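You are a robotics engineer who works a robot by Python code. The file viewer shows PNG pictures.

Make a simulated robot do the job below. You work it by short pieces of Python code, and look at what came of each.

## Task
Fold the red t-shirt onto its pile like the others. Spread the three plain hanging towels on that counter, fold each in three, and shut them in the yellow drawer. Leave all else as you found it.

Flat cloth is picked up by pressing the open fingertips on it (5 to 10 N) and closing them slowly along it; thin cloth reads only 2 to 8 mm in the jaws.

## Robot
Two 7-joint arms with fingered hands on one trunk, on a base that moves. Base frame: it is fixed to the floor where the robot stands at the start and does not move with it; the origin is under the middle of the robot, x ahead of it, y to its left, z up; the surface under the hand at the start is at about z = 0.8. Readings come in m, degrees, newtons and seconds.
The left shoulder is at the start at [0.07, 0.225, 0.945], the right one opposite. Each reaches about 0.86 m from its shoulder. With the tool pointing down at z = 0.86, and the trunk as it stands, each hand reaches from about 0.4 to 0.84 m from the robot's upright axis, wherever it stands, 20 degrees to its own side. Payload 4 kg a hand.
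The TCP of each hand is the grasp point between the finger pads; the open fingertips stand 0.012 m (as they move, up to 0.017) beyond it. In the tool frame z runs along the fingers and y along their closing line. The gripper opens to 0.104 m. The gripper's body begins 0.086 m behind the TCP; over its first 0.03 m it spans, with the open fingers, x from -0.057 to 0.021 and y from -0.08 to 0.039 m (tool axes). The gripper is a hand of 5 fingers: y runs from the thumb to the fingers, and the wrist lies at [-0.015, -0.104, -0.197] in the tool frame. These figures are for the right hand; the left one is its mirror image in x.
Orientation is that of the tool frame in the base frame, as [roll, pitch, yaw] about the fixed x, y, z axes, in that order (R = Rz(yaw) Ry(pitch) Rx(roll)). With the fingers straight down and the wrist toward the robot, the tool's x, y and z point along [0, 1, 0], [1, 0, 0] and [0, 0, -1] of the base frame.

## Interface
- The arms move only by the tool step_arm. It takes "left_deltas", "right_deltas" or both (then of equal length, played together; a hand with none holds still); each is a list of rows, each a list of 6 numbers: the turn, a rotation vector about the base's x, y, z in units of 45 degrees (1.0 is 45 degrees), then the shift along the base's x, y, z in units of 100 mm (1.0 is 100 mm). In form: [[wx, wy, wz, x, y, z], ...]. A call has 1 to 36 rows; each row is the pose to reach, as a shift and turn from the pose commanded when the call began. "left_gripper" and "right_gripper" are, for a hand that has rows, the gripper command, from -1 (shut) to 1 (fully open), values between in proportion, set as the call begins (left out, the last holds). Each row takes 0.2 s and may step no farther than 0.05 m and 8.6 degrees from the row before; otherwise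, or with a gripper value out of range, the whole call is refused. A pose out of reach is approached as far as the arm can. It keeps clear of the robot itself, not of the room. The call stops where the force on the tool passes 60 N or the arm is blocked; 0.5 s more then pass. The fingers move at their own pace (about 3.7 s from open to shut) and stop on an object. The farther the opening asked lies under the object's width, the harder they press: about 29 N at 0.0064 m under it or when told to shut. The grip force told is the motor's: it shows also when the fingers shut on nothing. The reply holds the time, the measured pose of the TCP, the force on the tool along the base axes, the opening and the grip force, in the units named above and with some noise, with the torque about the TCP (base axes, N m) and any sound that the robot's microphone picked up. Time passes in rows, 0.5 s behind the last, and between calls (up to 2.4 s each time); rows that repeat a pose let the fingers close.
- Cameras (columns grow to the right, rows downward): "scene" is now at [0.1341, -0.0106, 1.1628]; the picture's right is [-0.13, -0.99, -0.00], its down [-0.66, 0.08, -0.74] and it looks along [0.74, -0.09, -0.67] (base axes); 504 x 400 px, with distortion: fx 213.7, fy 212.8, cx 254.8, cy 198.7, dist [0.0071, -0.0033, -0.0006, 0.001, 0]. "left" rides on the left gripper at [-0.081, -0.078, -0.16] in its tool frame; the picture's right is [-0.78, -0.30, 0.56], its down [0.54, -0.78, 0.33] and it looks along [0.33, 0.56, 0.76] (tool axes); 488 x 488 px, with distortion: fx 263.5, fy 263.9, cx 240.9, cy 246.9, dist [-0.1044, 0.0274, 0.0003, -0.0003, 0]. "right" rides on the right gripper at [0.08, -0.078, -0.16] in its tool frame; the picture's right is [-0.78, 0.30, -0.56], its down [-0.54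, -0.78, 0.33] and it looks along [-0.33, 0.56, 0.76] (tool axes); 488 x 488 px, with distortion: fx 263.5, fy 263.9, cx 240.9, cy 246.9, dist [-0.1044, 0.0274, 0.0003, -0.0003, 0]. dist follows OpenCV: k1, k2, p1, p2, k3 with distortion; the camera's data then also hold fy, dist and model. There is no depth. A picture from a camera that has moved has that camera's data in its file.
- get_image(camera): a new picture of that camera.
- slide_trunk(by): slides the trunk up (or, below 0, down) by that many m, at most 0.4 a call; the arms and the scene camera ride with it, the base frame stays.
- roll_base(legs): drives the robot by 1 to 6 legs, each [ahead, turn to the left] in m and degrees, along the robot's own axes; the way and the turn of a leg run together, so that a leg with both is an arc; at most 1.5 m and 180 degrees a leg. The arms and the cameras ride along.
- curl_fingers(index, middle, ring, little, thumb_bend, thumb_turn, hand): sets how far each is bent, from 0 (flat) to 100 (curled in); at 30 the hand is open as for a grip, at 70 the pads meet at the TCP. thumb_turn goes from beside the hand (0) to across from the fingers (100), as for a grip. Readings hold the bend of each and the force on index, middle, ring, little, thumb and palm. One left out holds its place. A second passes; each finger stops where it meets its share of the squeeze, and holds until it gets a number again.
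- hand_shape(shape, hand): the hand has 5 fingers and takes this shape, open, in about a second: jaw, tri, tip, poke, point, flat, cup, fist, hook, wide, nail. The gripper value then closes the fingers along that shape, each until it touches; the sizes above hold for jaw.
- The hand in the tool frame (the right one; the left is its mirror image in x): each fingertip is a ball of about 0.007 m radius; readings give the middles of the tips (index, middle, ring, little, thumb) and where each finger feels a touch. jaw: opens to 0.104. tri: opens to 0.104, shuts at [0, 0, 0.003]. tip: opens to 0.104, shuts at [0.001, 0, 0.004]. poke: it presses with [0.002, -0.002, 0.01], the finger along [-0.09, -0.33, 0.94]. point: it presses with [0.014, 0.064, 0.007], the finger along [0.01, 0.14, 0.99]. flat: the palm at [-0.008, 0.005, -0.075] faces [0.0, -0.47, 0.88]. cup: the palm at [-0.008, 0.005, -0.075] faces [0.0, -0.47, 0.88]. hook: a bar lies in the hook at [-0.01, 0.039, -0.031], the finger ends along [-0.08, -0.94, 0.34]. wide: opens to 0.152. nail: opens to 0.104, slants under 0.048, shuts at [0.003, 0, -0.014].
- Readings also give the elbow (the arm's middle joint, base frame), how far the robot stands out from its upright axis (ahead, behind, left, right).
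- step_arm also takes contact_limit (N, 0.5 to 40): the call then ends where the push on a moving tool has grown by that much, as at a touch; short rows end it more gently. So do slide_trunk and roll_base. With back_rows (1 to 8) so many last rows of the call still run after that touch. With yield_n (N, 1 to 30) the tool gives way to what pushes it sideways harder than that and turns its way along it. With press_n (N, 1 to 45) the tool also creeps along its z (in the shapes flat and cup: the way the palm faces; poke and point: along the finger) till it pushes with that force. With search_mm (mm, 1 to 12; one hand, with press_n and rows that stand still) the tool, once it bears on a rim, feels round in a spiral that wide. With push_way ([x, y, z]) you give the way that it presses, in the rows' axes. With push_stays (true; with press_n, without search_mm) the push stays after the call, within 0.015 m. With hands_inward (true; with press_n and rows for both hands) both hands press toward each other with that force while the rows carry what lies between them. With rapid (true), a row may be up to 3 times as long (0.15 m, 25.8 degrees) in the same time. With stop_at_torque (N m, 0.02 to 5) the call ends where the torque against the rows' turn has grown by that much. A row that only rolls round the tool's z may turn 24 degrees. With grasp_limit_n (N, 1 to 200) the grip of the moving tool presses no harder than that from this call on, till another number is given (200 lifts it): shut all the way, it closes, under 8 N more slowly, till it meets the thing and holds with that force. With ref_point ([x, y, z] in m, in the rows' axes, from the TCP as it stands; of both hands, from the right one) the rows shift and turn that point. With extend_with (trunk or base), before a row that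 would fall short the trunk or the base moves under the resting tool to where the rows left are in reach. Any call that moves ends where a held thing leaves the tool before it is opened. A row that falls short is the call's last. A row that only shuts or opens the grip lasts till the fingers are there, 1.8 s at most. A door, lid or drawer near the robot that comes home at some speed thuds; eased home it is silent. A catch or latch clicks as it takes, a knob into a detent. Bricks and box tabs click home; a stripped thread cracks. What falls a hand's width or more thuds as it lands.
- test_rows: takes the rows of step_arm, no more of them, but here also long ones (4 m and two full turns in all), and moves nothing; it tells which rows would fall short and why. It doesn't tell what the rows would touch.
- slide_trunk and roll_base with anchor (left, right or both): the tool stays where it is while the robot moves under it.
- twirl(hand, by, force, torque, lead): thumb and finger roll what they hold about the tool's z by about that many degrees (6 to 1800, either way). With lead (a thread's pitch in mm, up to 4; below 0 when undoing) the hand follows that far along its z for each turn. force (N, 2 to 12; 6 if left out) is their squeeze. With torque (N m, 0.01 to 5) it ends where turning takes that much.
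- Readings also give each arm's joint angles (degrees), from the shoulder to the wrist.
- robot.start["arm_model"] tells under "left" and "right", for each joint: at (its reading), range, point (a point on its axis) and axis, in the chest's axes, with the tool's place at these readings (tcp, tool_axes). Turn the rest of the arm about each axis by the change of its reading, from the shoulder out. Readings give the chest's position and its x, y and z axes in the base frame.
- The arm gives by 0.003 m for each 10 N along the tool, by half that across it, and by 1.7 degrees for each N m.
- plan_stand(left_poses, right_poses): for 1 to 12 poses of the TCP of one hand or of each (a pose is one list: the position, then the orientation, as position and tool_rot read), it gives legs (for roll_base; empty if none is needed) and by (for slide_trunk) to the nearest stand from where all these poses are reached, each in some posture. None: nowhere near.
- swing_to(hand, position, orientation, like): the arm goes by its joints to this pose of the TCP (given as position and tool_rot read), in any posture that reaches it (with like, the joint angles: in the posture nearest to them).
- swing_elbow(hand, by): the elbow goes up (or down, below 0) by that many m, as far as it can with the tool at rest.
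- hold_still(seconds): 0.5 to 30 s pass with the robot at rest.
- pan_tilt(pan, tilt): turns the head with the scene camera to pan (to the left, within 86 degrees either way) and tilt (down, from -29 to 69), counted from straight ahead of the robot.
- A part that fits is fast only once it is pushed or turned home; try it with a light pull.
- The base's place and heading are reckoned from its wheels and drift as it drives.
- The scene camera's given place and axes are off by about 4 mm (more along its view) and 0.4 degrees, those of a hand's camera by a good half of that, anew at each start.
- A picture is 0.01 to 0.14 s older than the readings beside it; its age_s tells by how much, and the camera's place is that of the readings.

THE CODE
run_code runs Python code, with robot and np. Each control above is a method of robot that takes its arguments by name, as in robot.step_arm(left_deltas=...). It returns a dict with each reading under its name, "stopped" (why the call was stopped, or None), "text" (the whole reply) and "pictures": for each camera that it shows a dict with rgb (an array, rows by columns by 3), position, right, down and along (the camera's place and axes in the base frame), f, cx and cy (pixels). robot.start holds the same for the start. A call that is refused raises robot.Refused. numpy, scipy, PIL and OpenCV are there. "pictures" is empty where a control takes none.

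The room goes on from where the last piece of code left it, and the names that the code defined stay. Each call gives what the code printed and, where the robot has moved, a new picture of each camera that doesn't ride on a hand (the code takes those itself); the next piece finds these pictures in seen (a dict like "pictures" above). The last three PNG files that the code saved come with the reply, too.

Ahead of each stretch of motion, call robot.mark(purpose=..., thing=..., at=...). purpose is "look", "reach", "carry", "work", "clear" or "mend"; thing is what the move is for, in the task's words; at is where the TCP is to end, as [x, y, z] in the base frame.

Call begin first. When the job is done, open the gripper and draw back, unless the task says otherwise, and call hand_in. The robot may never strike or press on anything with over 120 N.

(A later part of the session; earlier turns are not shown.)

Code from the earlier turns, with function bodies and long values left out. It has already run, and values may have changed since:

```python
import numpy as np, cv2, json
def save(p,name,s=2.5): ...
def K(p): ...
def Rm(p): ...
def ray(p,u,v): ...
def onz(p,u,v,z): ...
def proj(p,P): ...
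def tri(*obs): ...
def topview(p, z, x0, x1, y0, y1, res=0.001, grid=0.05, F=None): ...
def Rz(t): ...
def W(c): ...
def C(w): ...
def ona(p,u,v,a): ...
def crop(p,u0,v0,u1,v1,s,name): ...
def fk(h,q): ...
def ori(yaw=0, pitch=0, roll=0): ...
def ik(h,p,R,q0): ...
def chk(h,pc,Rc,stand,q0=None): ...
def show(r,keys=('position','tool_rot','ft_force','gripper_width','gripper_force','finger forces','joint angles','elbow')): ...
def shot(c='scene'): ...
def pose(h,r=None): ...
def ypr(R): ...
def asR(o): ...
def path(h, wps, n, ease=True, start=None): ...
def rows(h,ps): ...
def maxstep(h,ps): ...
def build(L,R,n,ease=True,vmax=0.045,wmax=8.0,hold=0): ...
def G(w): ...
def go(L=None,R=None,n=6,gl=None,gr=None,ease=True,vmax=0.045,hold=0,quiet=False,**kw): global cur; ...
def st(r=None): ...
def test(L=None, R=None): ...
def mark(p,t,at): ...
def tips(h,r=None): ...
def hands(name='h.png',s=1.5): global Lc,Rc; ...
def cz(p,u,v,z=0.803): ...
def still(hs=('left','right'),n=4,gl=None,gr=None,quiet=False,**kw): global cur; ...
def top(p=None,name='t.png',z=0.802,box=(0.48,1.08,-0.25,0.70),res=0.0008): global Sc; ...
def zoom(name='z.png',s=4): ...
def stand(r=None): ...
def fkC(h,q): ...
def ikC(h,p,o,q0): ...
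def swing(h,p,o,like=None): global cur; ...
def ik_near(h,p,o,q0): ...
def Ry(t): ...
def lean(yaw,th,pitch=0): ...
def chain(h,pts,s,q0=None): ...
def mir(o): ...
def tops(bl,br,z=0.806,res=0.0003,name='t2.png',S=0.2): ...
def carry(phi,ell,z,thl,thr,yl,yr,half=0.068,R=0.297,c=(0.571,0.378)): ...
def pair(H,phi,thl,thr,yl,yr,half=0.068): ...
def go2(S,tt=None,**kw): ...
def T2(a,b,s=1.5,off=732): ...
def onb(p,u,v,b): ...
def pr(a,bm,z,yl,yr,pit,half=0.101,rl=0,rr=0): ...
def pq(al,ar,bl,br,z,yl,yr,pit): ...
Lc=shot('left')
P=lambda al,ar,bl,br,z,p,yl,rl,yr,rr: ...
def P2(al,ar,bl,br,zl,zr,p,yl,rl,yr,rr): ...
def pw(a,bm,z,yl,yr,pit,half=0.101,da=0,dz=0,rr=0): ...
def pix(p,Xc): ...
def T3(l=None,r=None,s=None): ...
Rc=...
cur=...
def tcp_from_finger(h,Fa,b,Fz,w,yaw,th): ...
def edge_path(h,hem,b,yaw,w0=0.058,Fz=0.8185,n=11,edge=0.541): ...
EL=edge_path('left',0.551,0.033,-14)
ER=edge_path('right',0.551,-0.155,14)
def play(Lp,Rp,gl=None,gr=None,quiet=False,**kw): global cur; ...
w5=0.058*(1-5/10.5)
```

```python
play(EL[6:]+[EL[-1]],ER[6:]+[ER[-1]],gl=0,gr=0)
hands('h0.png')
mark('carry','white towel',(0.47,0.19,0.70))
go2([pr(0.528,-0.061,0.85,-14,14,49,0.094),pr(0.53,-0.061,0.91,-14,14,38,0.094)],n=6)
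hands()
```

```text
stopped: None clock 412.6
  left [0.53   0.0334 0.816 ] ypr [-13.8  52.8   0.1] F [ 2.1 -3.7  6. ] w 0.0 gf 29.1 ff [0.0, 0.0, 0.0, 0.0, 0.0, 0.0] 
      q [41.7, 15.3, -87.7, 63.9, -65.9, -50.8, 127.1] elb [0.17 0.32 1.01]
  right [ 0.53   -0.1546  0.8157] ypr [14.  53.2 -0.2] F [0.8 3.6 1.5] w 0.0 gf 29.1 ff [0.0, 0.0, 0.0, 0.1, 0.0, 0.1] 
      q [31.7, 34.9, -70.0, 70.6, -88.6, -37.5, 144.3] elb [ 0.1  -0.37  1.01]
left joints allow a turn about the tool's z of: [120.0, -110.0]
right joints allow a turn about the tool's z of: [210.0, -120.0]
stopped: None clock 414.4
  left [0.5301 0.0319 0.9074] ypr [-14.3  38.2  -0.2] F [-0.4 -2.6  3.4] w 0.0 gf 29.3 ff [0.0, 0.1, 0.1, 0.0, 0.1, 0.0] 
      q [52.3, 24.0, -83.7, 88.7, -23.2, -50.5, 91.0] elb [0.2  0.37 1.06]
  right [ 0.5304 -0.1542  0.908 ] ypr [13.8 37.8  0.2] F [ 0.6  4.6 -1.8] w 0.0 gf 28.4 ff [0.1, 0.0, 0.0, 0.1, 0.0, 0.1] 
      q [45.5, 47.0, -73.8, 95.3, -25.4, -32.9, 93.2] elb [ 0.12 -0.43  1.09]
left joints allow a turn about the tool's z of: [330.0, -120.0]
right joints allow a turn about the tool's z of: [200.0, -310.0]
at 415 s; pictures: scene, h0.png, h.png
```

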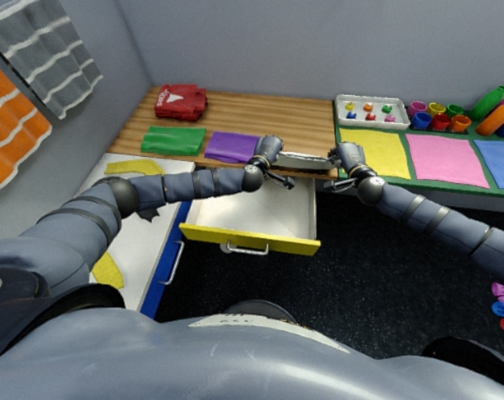

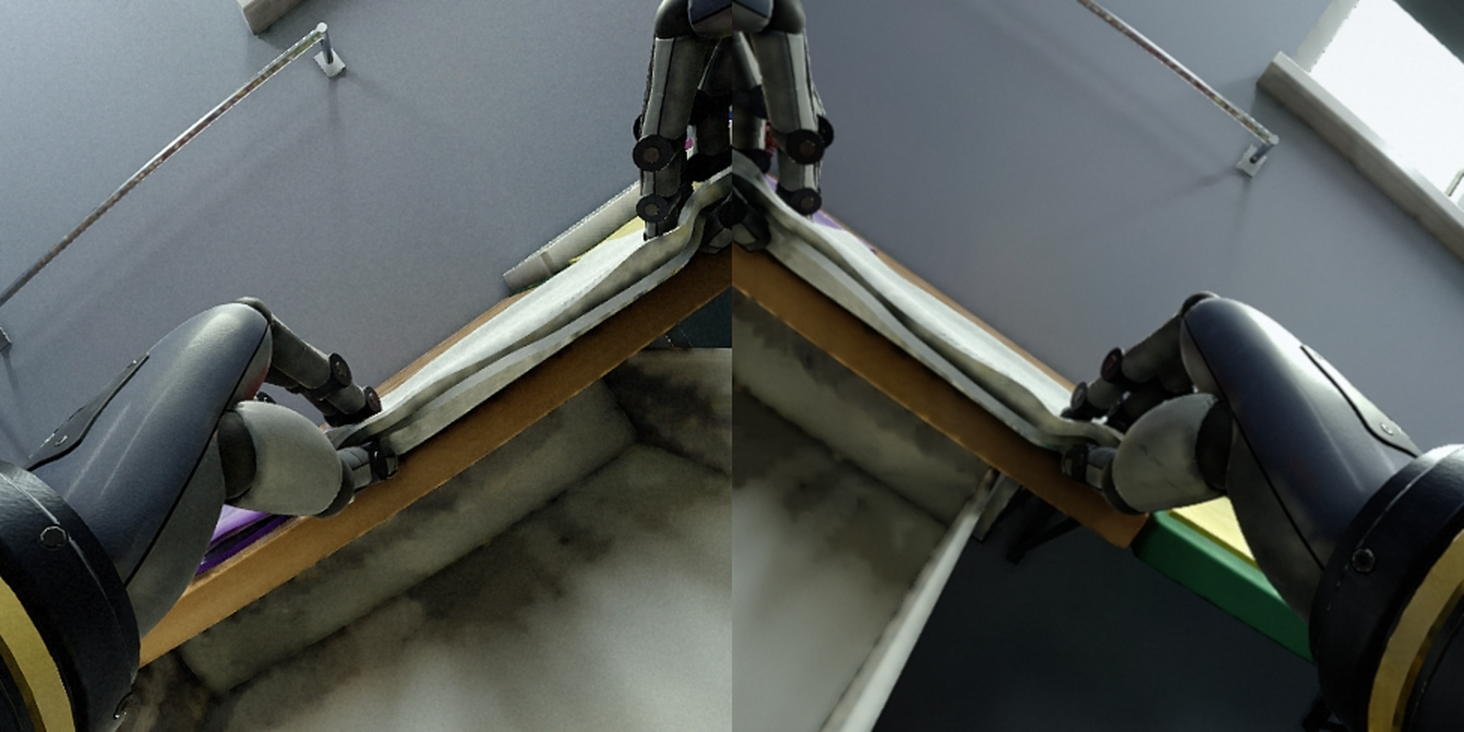

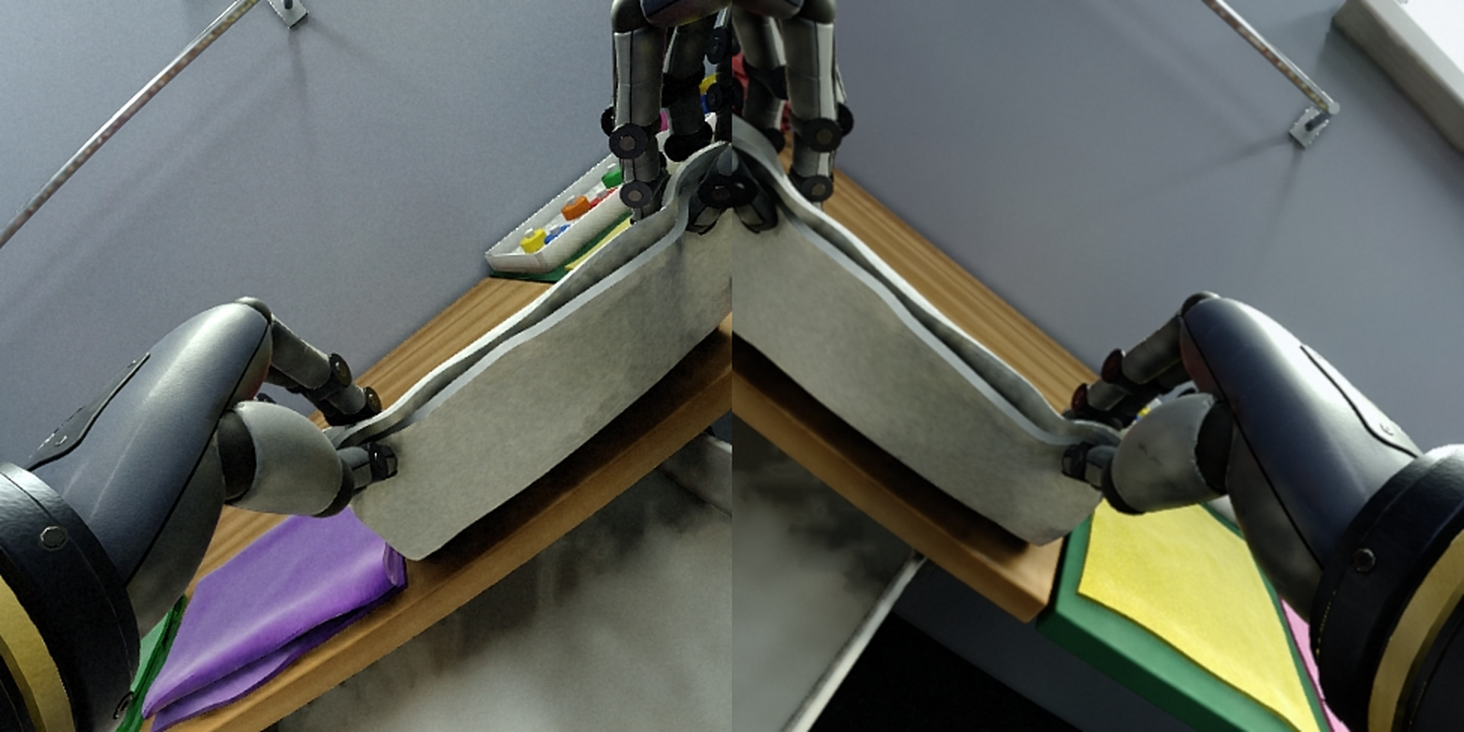

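```python
S=[pr(0.515,-0.061,0.955,-14,14,30,0.094),pr(0.44,-0.02,0.95,-14,14,22,0.094),pr(0.365,0.08,0.915,-14,14,10,0.094),pr(0.33,0.09,0.87,-14,14,4,0.094),pr(0.322,0.09,0.822,-14,14,0,0.094)]
tt=[0.18,0.42,0.7,0.86,1]
t=robot.test_rows(**build([(a,*x[0]) for a,x in zip(tt,S)],[(a,*x[1]) for a,x in zip(tt,S)],18))['text']; print(t)
if 'every row is in reach' in t:
    go2(S,tt=tt,n=18)
    hands(); Sc=shot(); save(Sc['rgb'][130:300,140:360],'s.png',4)
```

```text
every row is in reach
left fingertips at the last pose, as now bent (base frame): [[0.372, 0.031, 0.817], [0.38, 0.042, 0.817], [0.386, 0.065, 0.823], [0.397, 0.076, 0.835], [0.361, 0.047, 0.819]]
right fingertips at the last pose, as now bent (base frame): [[0.302, -0.125, 0.818], [0.3, -0.143, 0.817], [0.291, -0.159, 0.823], [0.288, -0.174, 0.835], [0.284, -0.131, 0.82]]
stopped: None clock 418.6
  left [0.3223 0.1833 0.8231] ypr [-14.    0.1  -0.3] F [-1.6 -6.4  1.5] w 0.0 gf 28.7 ff [0.0, 0.1, 0.0, 0.1, 0.0, 0.1] 
      q [51.5, 52.5, -91.7, 119.3, 16.0, -58.8, 73.7] elb [0.12 0.5  1.11]
  right [ 0.3212 -0.0034  0.8227] ypr [14.2  0.1  0.2] F [ 1.1  5.5 -1.7] w 0.0 gf 29.6 ff [0.0, 0.0, 0.0, 0.0, 0.0, 0.1] 
      q [52.9, 30.4, -93.3, 112.6, 15.0, -72.9, 79.4] elb [ 0.18 -0.35  1.07]
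left joints allow a turn about the tool's z of: [50.0, -110.0]
right joints allow a turn about the tool's z of: [60.0, -60.0]
at 420 s; pictures: scene, h.png, s.png
```

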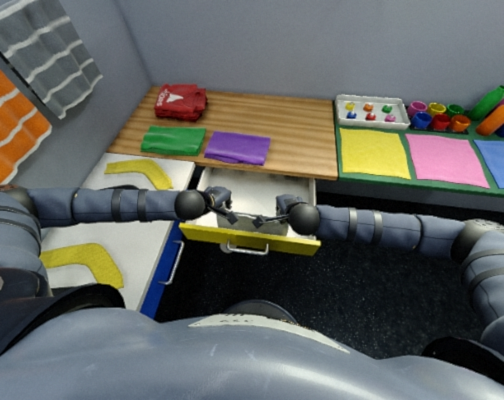

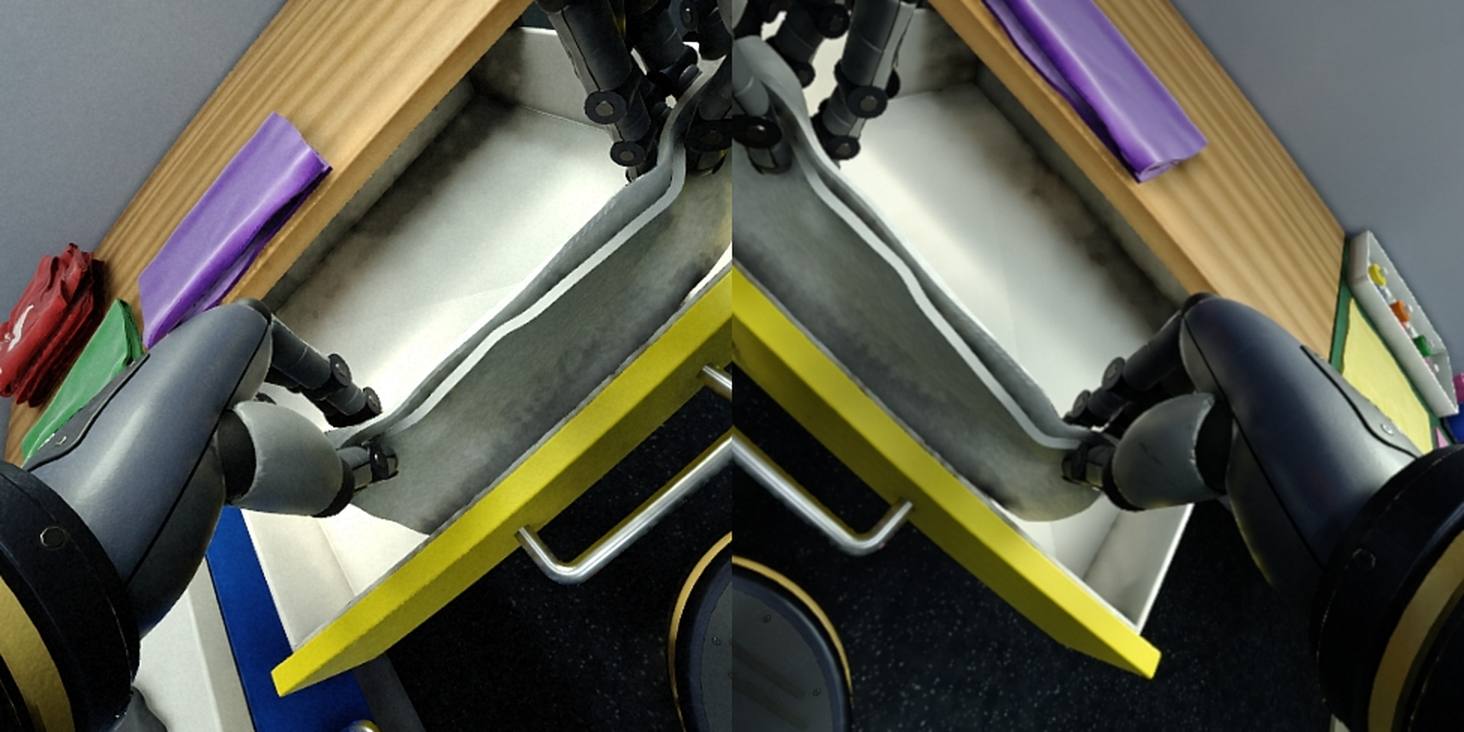

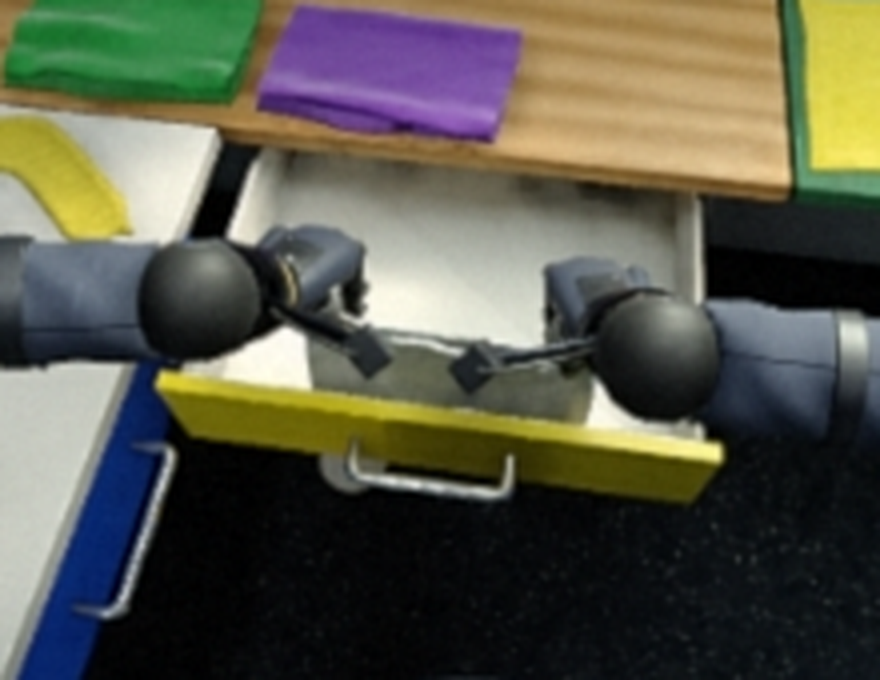

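```python
go2([pr(0.335,0.09,0.802,-14,14,0,0.0925),pr(0.375,0.09,0.78,-14,14,0,0.0925),pr(0.42,0.09,0.748,-14,14,0,0.0925)],n=8)
hands(); Sc=shot(); save(Sc['rgb'][130:300,140:360],'s.png',4)
```

```text
stopped: None clock 422.0
  left [0.4197 0.1825 0.7484] ypr [-14.1  -0.1  -0.1] F [ 1.2 -5.6  0.8] w 0.0 gf 28.6 ff [0.1, 0.0, 0.0, 0.0, 0.0, 0.0] 
      q [52.3, 39.8, -92.3, 89.8, 21.3, -42.9, 66.8] elb [0.16 0.45 1.09]
  right [ 0.4207 -0.0028  0.7482] ypr [13.8  0.  -0.1] F [ 1.3  4.5 -1.5] w 0.0 gf 29.1 ff [0.1, 0.0, 0.0, 0.0, 0.1, 0.0] 
      q [52.6, 21.9, -92.7, 82.9, 18.6, -53.3, 72.3] elb [ 0.2  -0.3   1.06]
left joints allow a turn about the tool's z of: [30.0, -150.0]
right joints allow a turn about the tool's z of: [100.0, -40.0]
at 422 s; pictures: scene, h.png, s.png
```

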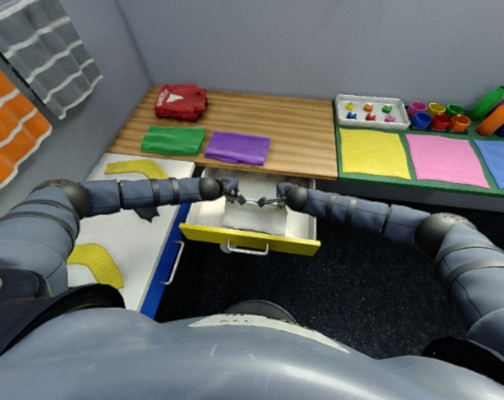

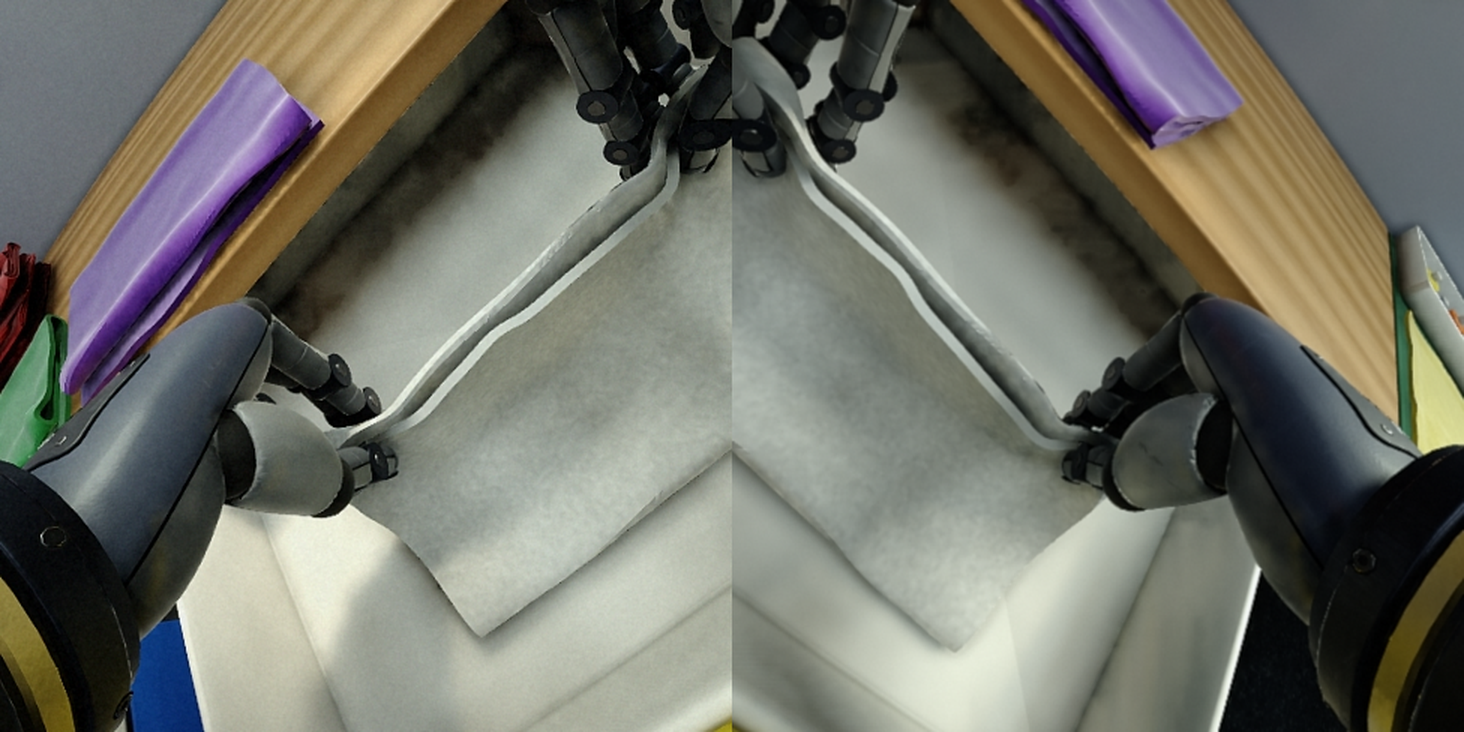

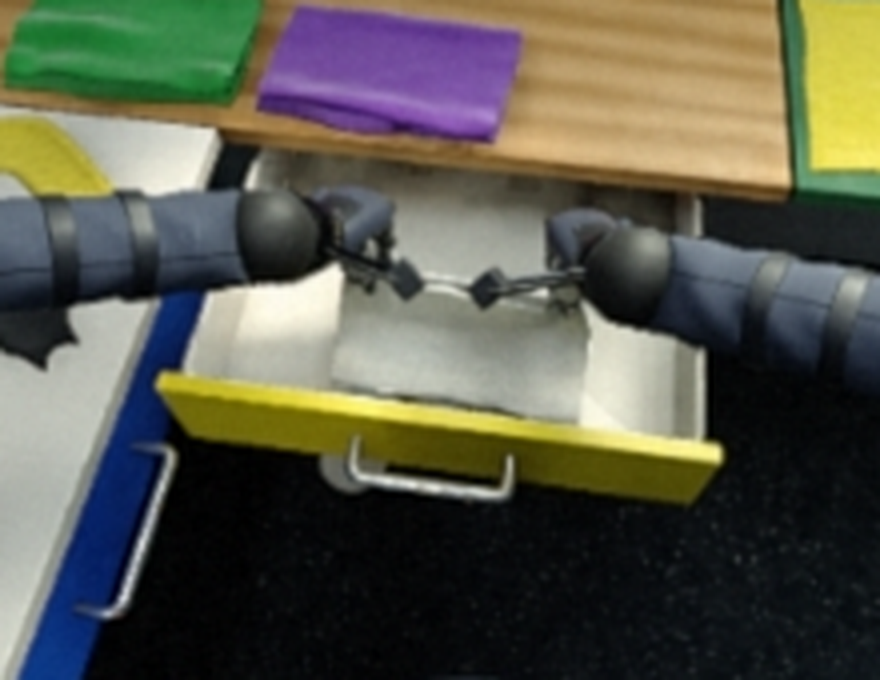

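```python
print('F2',cz(Lc,483/1.5,637/1.5,0.69),cz(Rc,(955-732)/1.5,652/1.5,0.69),'front wall foot',cz(Lc,620/1.5,668/1.5,0.67),'left wall foot',cz(Lc,300/1.5,625/1.5,0.67),cz(Lc,300/1.5,625/1.5,0.665))
go2([pr(0.448,0.09,0.722,-14,14,-1,0.0915),pr(0.468,0.09,0.702,-14,14,-3,0.091)],n=5)
hands('h0.png')
mark('clear','white towel',(0.47,0.18,0.78))
go2([pr(0.477,0.09,0.712,-14,14,-2,0.091),pr(0.478,0.09,0.735,-14,14,2,0.091),pr(0.46,0.09,0.78,-14,14,10,0.093)],n=8,gl=0.045,gr=0.045)
hands()
```

```text
F2 [0.3277 0.2099 0.69  ] [ 0.3203 -0.0278  0.69  ] front wall foot [0.2847 0.1698 0.67  ] left wall foot [0.398  0.3291 0.67  ] [0.3995 0.3334 0.665 ]
stopped: None clock 423.4
  left [0.469  0.1816 0.7024] ypr [-13.9  -2.8   0.3] F [ 2.4 -2.9  3.5] w 0.0 gf 28.9 ff [0.1, 0.0, 0.0, 0.0, 0.1, 0.1] 
      q [54.5, 29.3, -96.1, 68.1, 32.2, -33.4, 58.5] elb [0.19 0.4  1.08]
  right [ 0.4678 -0.0014  0.7019] ypr [13.9 -3.  -0.2] F [ 0.7  3.2 -0.4] w 0.0 gf 29.2 ff [0.0, 0.0, 0.0, 0.1, 0.1, 0.0] 
      q [52.6, 12.6, -92.8, 59.8, 27.9, -41.7, 62.0] elb [ 0.21 -0.25  1.05]
left joints allow a turn about the tool's z of: [20.0, -90.0]
right joints allow a turn about the tool's z of: [60.0, -20.0]
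stopped: None clock 425.4
  left [0.4595 0.184  0.7791] ypr [-13.7   9.8   0.1] F [-0.1 -1.1  2.8] w 0.0449 gf 0.0 ff [0.0, 0.0, 0.0, 0.0, 0.1, 0.0] 
      q [49.8, 40.8, -86.5, 89.9, 10.1, -39.9, 71.1] elb [0.15 0.45 1.08]
  right [ 0.4601 -0.0048  0.7805] ypr [14.2 10.  -0.3] F [ 1.1 -0.1 -0.9] w 0.0452 gf 0.0 ff [0.1, 0.0, 0.1, 0.0, 0.1, 0.0] 
      q [52.8, 23.5, -90.7, 84.0, 8.1, -50.4, 76.5] elb [ 0.2  -0.31  1.06]
left joints allow a turn about the tool's z of: [330.0, -170.0]
right joints allow a turn about the tool's z of: [110.0, -60.0]
at 425 s; pictures: scene, h0.png, h.png
```

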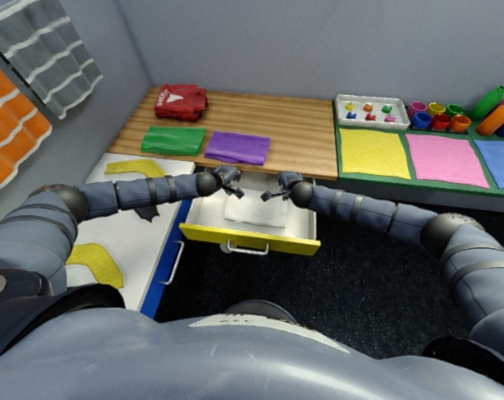

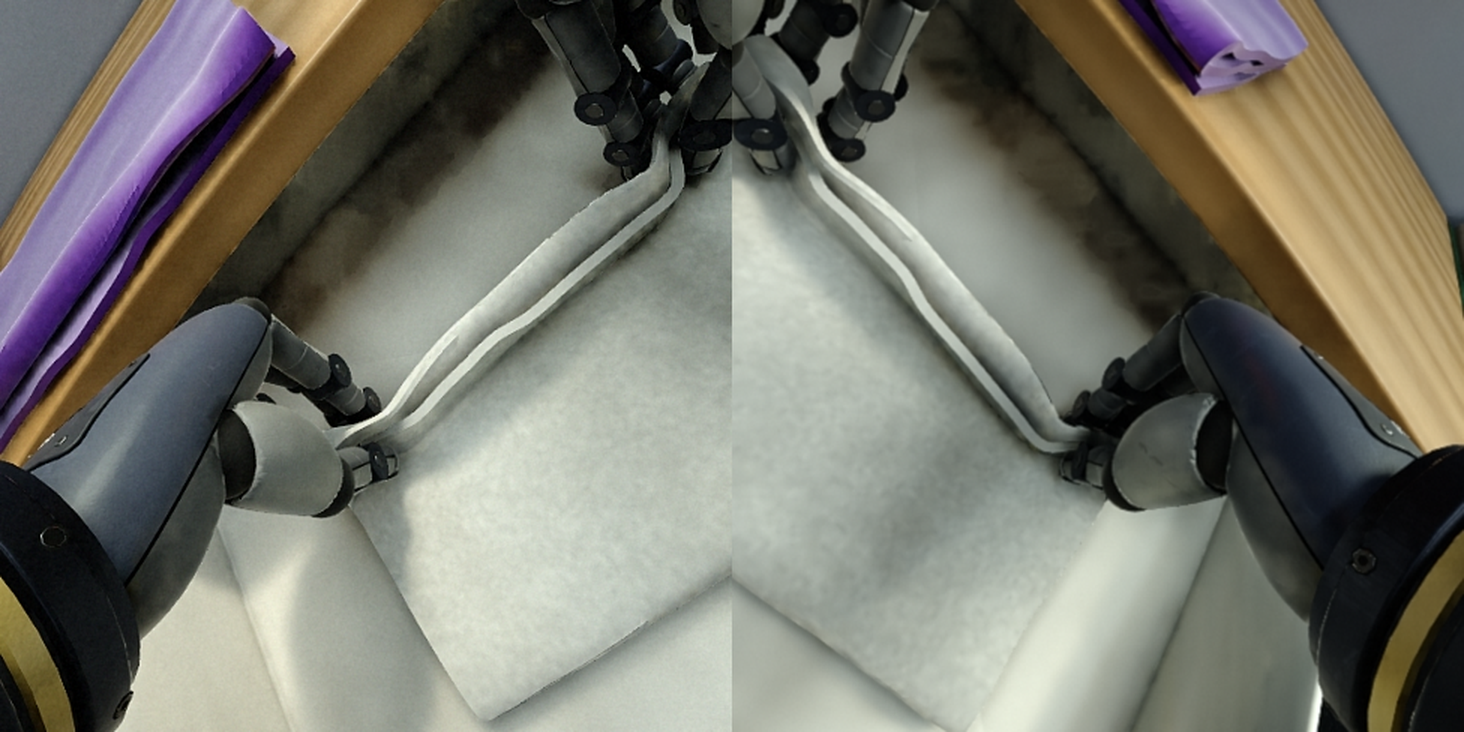

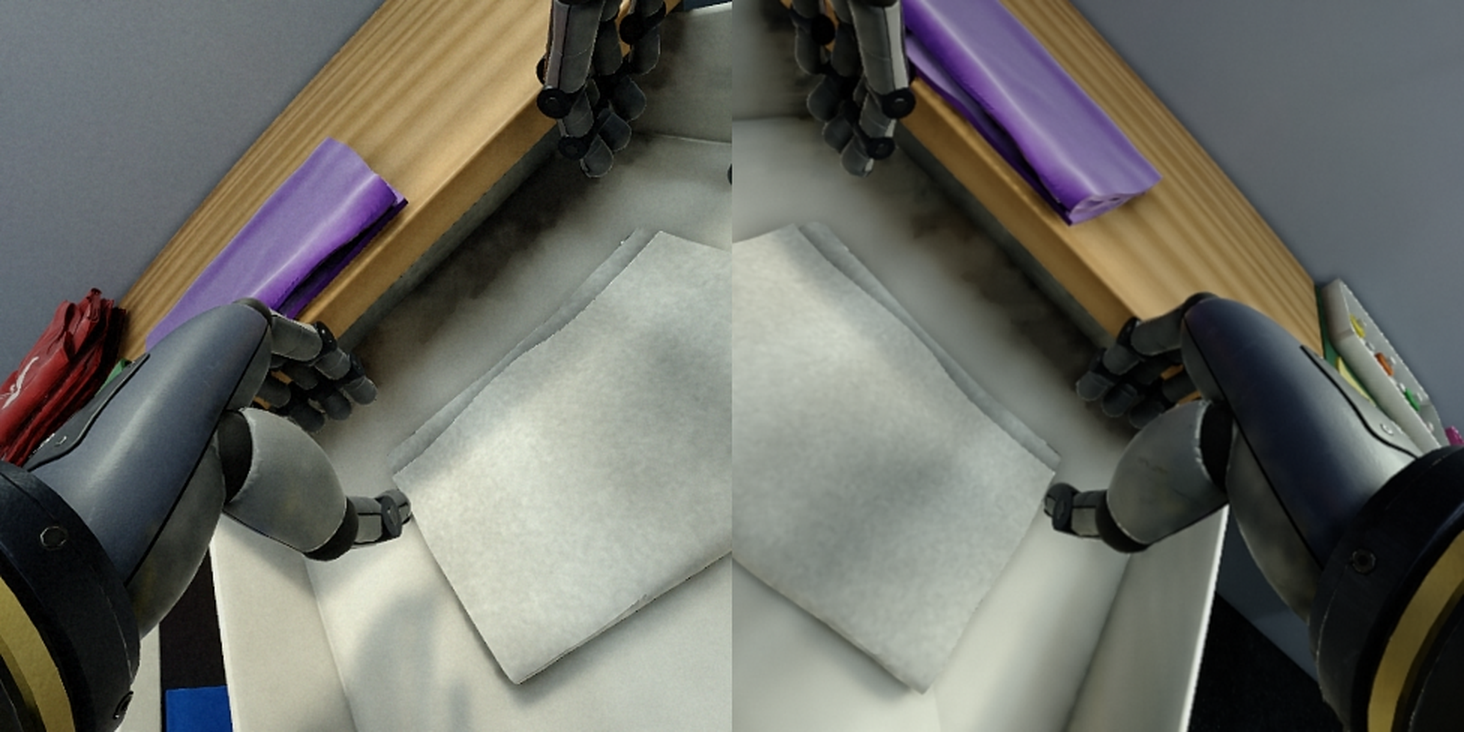

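```python
print('far left hem',T2((393,477),(795,226)),'far right hem',T2((660,231),(1055,473)))
print('far left F1',T2((397,450),(815,221)),'far right F1',T2((640,228),(1058,457)))
print('near',cz(Lc,517/1.5,684/1.5,0.69),cz(Rc,(922-732)/1.5,692/1.5,0.69))
for z in (0.665,0.675,0.68,0.685): print(z,'left wall foot',cz(Lc,330/1.5,660/1.5,z),'right wall foot',cz(Rc,(1100-732)/1.5,660/1.5,z))
print('wall tops',cz(Lc,228/1.5,660/1.5,0.767),cz(Rc,(1195-732)/1.5,660/1.5,0.767))
```

```text
far left hem (array([0.498, 0.213, 0.689]), [0.0015, 0.0015]) far right hem (array([ 0.49 , -0.026,  0.698]), [0.001, 0.001])
far left F1 (array([0.49 , 0.191, 0.719]), [0.0009, 0.0009]) far right F1 (array([ 0.499, -0.021,  0.701]), [0.0007, 0.0007])
near [0.3562 0.2107 0.69  ] [ 0.3525 -0.0292  0.69  ]
0.665 left wall foot [0.4289 0.3329 0.665 ] right wall foot [ 0.4222 -0.1363  0.665 ]
0.675 left wall foot [0.4254 0.325  0.675 ] right wall foot [ 0.419  -0.1292  0.675 ]
0.68 left wall foot [0.4237 0.3211 0.68  ] right wall foot [ 0.4174 -0.1256  0.68  ]
0.685 left wall foot [0.4219 0.3172 0.685 ] right wall foot [ 0.4158 -0.1221  0.685 ]
wall tops [0.4238 0.3168 0.767 ] [ 0.4159 -0.1177  0.767 ]
at 425 s; pictures: none, as the robot has not moved
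```

```python
mark('reach','purple towel',(0.565,0.293,0.80))
go2([pr(0.465,0.125,0.83,-14,14,18,0.094),pr(0.525,0.198,0.855,-14,14,28,0.095)],n=8,gl=0.08,gr=0.08)
hands()
```

```text
stopped: None clock 427.5
  left [0.5252 0.2928 0.8552] ypr [-14.3  28.    0.1] F [ 0.8 -0.3  0.5] w 0.0815 gf 0.1 ff [0.0, 0.0, 0.0, 0.1, 0.0, 0.0] 
      q [44.1, 52.7, -72.5, 86.9, -10.4, -19.5, 82.1] elb [0.1 0.5 1.1]
  right [0.5255 0.1036 0.8546] ypr [14.  27.6  0.3] F [-0.1  2.2 -1.5] w 0.0802 gf 0.1 ff [0.1, 0.0, 0.1, 0.0, 0.0, 0.0] 
      q [53.6, 8.1, -86.1, 72.3, -11.0, -51.1, 85.0] elb [ 0.22 -0.23  1.06]
left joints allow a turn about the tool's z of: [300.0, -210.0]
right joints allow a turn about the tool's z of: [60.0, -130.0]
at 428 s; pictures: scene, h.png
```

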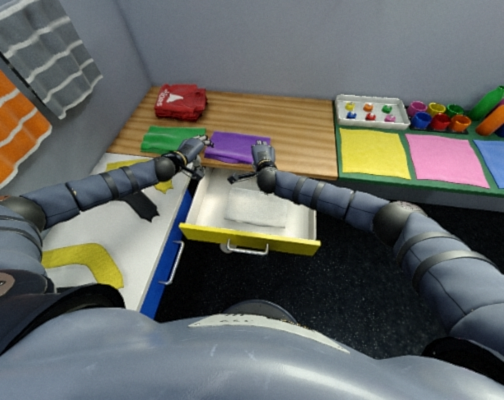

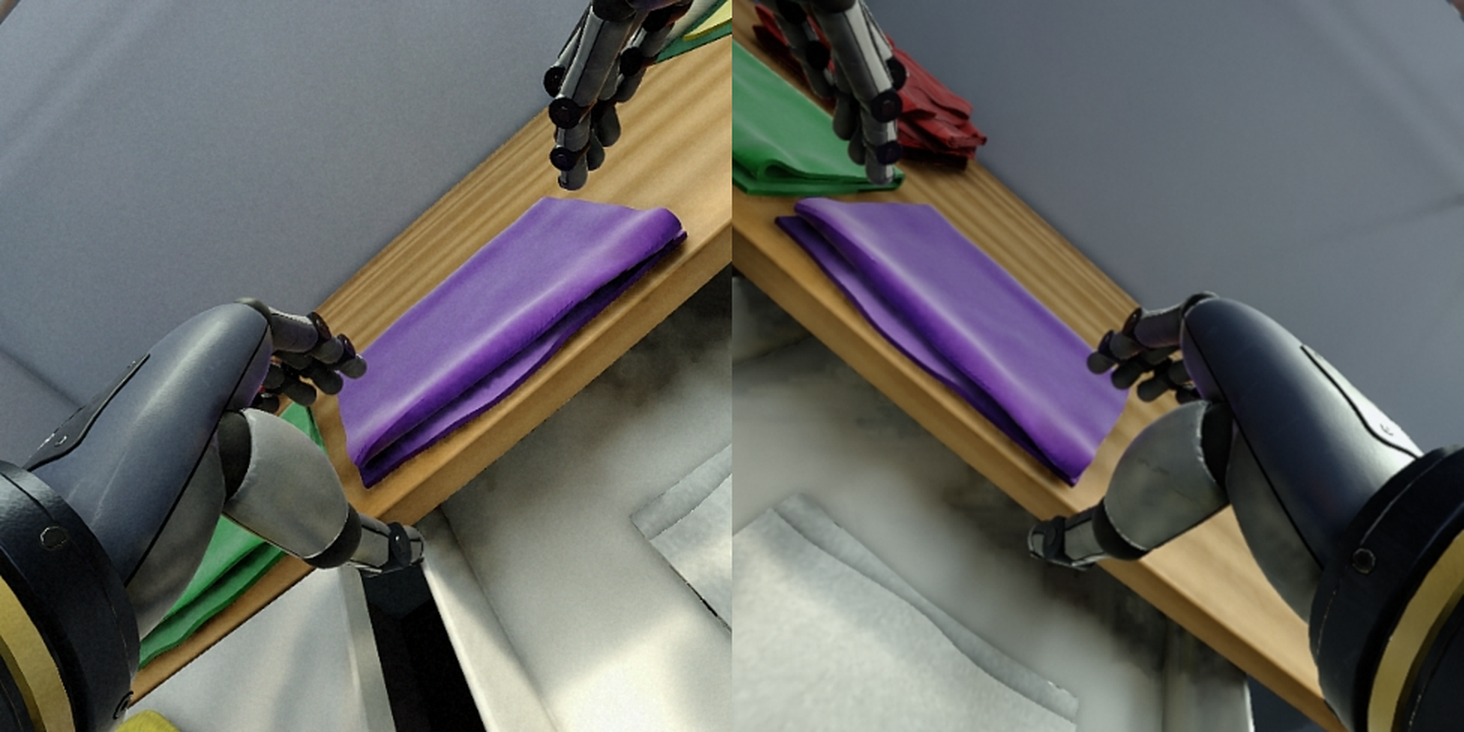

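```python
print('hem corners',T2((367,488),(777,223)),T2((687,237),(1072,486)))
print('F1 corners',T2((358,466),(796,209)),T2((681,226),(1078,474)))
print('hem',[cz(Lc,u/1.5,v/1.5,0.804) for u,v in ((405,462),(480,415))],[cz(Rc,(u-732)/1.5,v/1.5,0.804) for u,v in ((1020,448),)])
print('F1 low edge',[cz(Lc,u/1.5,v/1.5,0.815) for u,v in ((400,438),(470,392))],[cz(Rc,(u-732)/1.5,v/1.5,0.815) for u,v in ((1025,432),)])
print('slab low edge',[cz(Lc,u/1.5,v/1.5,0.776) for u,v in ((500,455),(700,287))],[cz(Rc,(u-732)/1.5,v/1.5,0.776) for u,v in ((800,327),(1000,489))])
crop(Lc,200,120,470,340,4,'a.png')
```

```text
hem corners (array([0.571, 0.327, 0.801]), [0.0012, 0.0012]) (array([0.549, 0.083, 0.807]), [0.0015, 0.0015])
F1 corners (array([0.574, 0.321, 0.816]), [0.0008, 0.0008]) (array([0.546, 0.087, 0.818]), [0.0019, 0.0019])
hem [array([0.5605, 0.2941, 0.804 ]), array([0.5499, 0.2402, 0.804 ])] [array([0.5524, 0.1214, 0.804 ])]
F1 low edge [array([0.5682, 0.2869, 0.815 ]), array([0.5585, 0.2357, 0.815 ])] [array([0.5532, 0.1257, 0.815 ])]
slab low edge [array([0.5428, 0.2463, 0.776 ]), array([0.5419, 0.091 , 0.776 ])] [array([0.5432, 0.2673, 0.776 ]), array([0.5438, 0.114 , 0.776 ])]
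at 428 s; pictures: a.png
```

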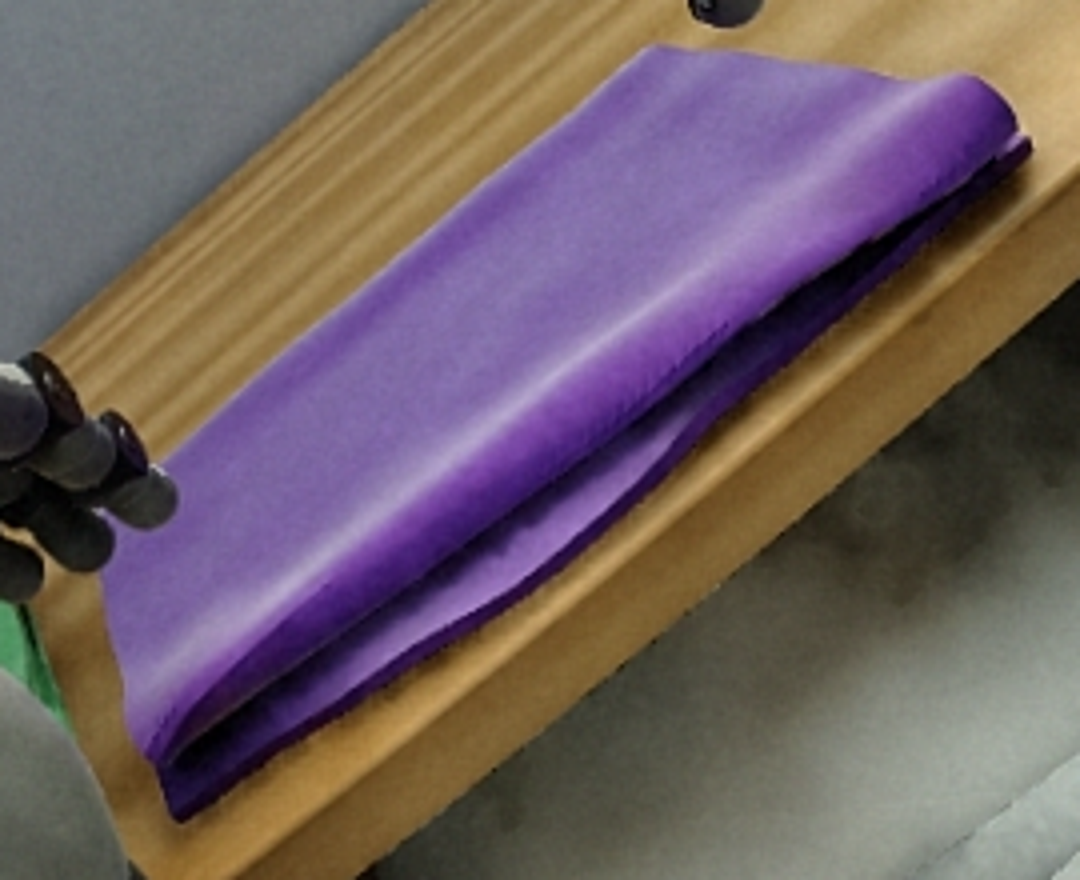

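```python
def edge_path2(h,F0,b,yaw,w0=0.08,Fz=0.8185,n=15,edge=0.542):
    out=[]
    for i in range(0,n+1):
        w=w0*(1-min(1,i/(n-0.5)))
        Fa=np.interp(-w,[-w0,-0.058,-0.035,-0.016,0],[F0,min(F0-0.008,edge+0.04),edge+0.012,edge+0.001,edge-0.006]); th=np.interp(-w,[-w0,-0.058,-0.034,0],[29,36,51,53])
        out.append(tcp_from_finger(h,Fa,b,Fz,w,yaw,th))
    return out
EL=edge_path2('left',0.601,0.288,-14); ER=edge_path2('right',0.584,0.104,14)
go(L=[(0.6,EL[0][0]+[0,0,0.022],EL[0][1]),(1,*EL[0])],R=[(0.6,ER[0][0]+[0,0,0.022],ER[0][1]),(1,*ER[0])],n=6)
w9=0.08*(1-9/14.5)
play(EL[1:10],ER[1:10],gl=w9,gr=w9)
hands(); print(tips('left').round(3),tips('right').round(3))
```

```text
stopped: None clock 429.2
  left [0.5605 0.2881 0.7982] ypr [-14.   28.9  -0.2] F [ 1.7 -2.5  4. ] w 0.0818 gf 0.1 ff [0.1, 0.0, 0.0, 0.0, 0.0, 0.1] 
      q [37.8, 40.3, -62.3, 68.1, -20.2, -10.0, 82.1] elb [0.12 0.45 1.05]
  right [0.544  0.1046 0.799 ] ypr [14.  29.3  0. ] F [0.1 0.  0. ] w 0.0805 gf 0.0 ff [0.1, 0.0, 0.1, 0.1, 0.0, 0.0] 
      q [49.9, 2.4, -86.8, 55.9, -22.1, -41.5, 94.3] elb [ 0.2  -0.19  1.04]
left joints allow a turn about the tool's z of: [90.0, -170.0]
right joints allow a turn about the tool's z of: [40.0, -100.0]
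stopped: None clock 431.5
  left [0.5372 0.2884 0.8035] ypr [-13.7  51.2   0.4] F [ 3.2 -2.9  4.2] w 0.0287 gf 0.2 ff [0.0, 0.0, 0.0, 0.0, 0.1, 0.0] 
      q [11.3, 11.5, 1.6, 64.5, -50.3, 23.1, 58.4] elb [0.03 0.32 0.94]
  right [0.5368 0.1034 0.8029] ypr [14.  51.1 -0.2] F [ 1.9  2.9 -0.7] w 0.0284 gf 0.0 ff [0.0, 0.0, 0.1, 0.0, 0.0, 0.0] 
      q [43.1, 0.1, -90.2, 47.7, -63.3, -50.1, 127.9] elb [ 0.17 -0.18  1.01]
left joints allow a turn about the tool's z of: [270.0, -50.0]
right joints allow a turn about the tool's z of: [30.0, -110.0]
[[0.553 0.278 0.819]
 [0.556 0.294 0.819]
 [0.557 0.312 0.821]
 [0.553 0.328 0.831]
 [0.526 0.291 0.784]] [[0.552 0.113 0.819]
 [0.557 0.097 0.818]
 [0.557 0.08  0.821]
 [0.552 0.064 0.83 ]
 [0.524 0.1   0.782]]
at 431 s; pictures: scene, h.png
```

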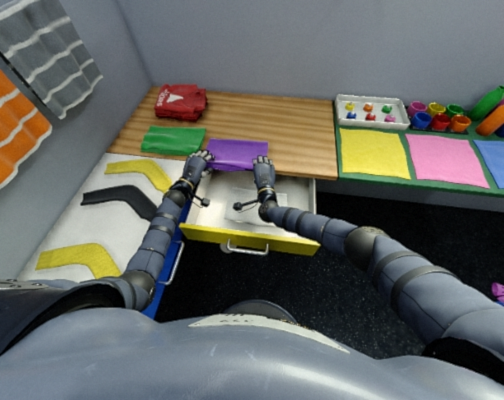

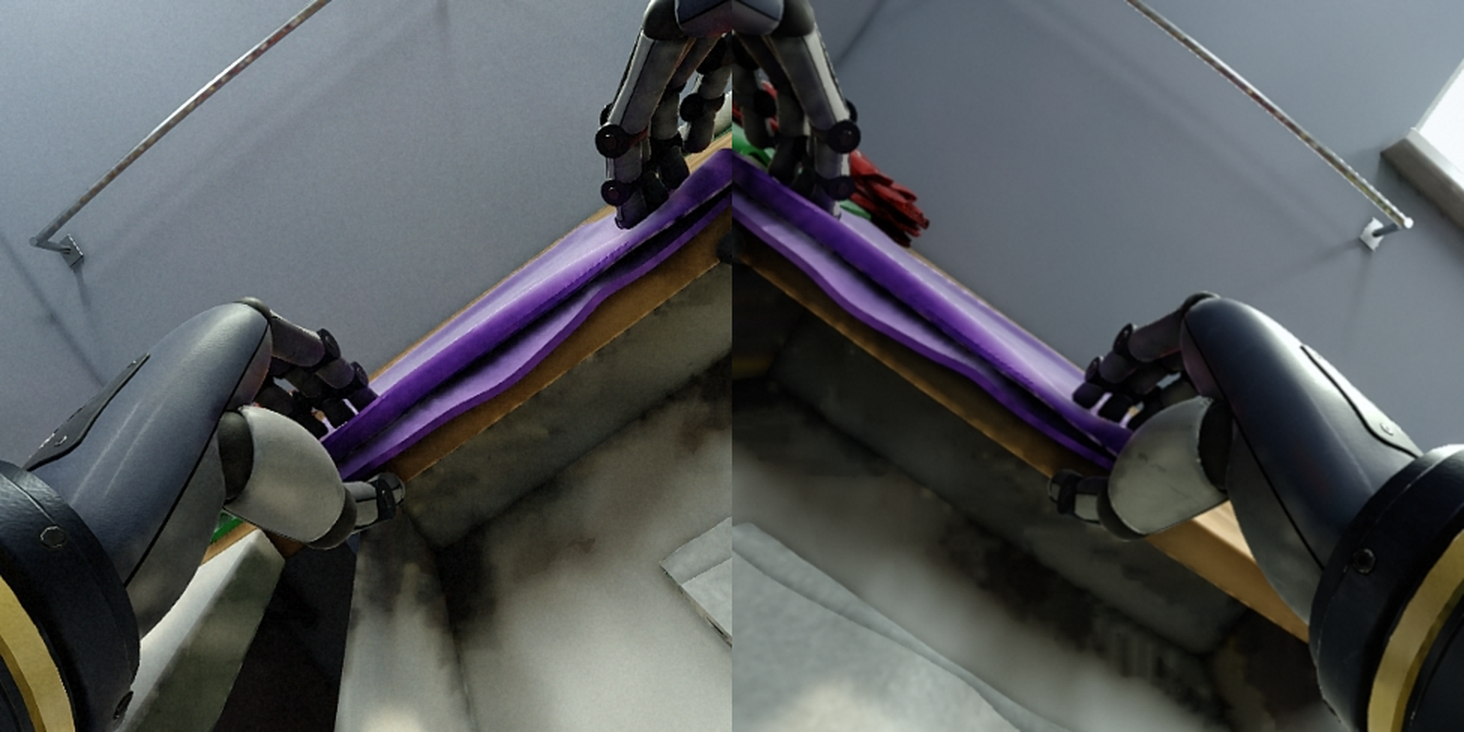

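```python
play(EL[10:]+[EL[-1]],ER[10:]+[ER[-1]],gl=0,gr=0,quiet=True)
mark('carry','purple towel',(0.48,0.175,0.722))
go2([pr(0.529,0.196,0.85,-14,14,49,0.092),pr(0.53,0.196,0.91,-14,14,38,0.091)],n=6)
hands()
S=[pr(0.515,0.19,0.955,-14,14,29,0.091),pr(0.44,0.15,0.95,-14,14,19,0.091),pr(0.378,0.09,0.91,-14,14,6,0.091),pr(0.36,0.082,0.855,-14,14,0,0.091)]
tt=[0.22,0.5,0.8,1]
t=robot.test_rows(**build([(a,*x[0]) for a,x in zip(tt,S)],[(a,*x[1]) for a,x in zip(tt,S)],15))['text']; print(t)
```

```text
stopped: None clock 435.3
  left [0.5304 0.2877 0.9079] ypr [-14.2  38.   -0.1] F [ 2.1 -3.   3.1] w 0.0 gf 29.3 ff [0.0, 0.0, 0.0, 0.0, 0.1, 0.0] 
      q [32.7, 52.4, -54.9, 92.7, -21.7, -18.8, 83.9] elb [0.08 0.5  1.08]
  right [0.5303 0.1056 0.909 ] ypr [14.  37.7  0.2] F [ 0.6  2.4 -1.2] w 0.0 gf 29.2 ff [0.0, 0.1, 0.1, 0.0, 0.1, 0.0] 
      q [52.7, 10.4, -83.4, 79.4, -22.4, -54.4, 88.3] elb [ 0.21 -0.24  1.05]
left joints allow a turn about the tool's z of: [290.0, -270.0]
right joints allow a turn about the tool's z of: [60.0, -170.0]
every row is in reach
left fingertips at the last pose, as now bent (base frame): [[0.402, 0.008, 0.851], [0.411, 0.025, 0.85], [0.416, 0.04, 0.855], [0.426, 0.049, 0.867], [0.391, 0.023, 0.852]]
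right fingertips at the last pose, as now bent (base frame): [[0.338, -0.146, 0.85], [0.334, -0.163, 0.85], [0.32, -0.176, 0.857], [0.323, -0.193, 0.867], [0.32, -0.149, 0.851]]
at 435 s; pictures: scene, h.png
```

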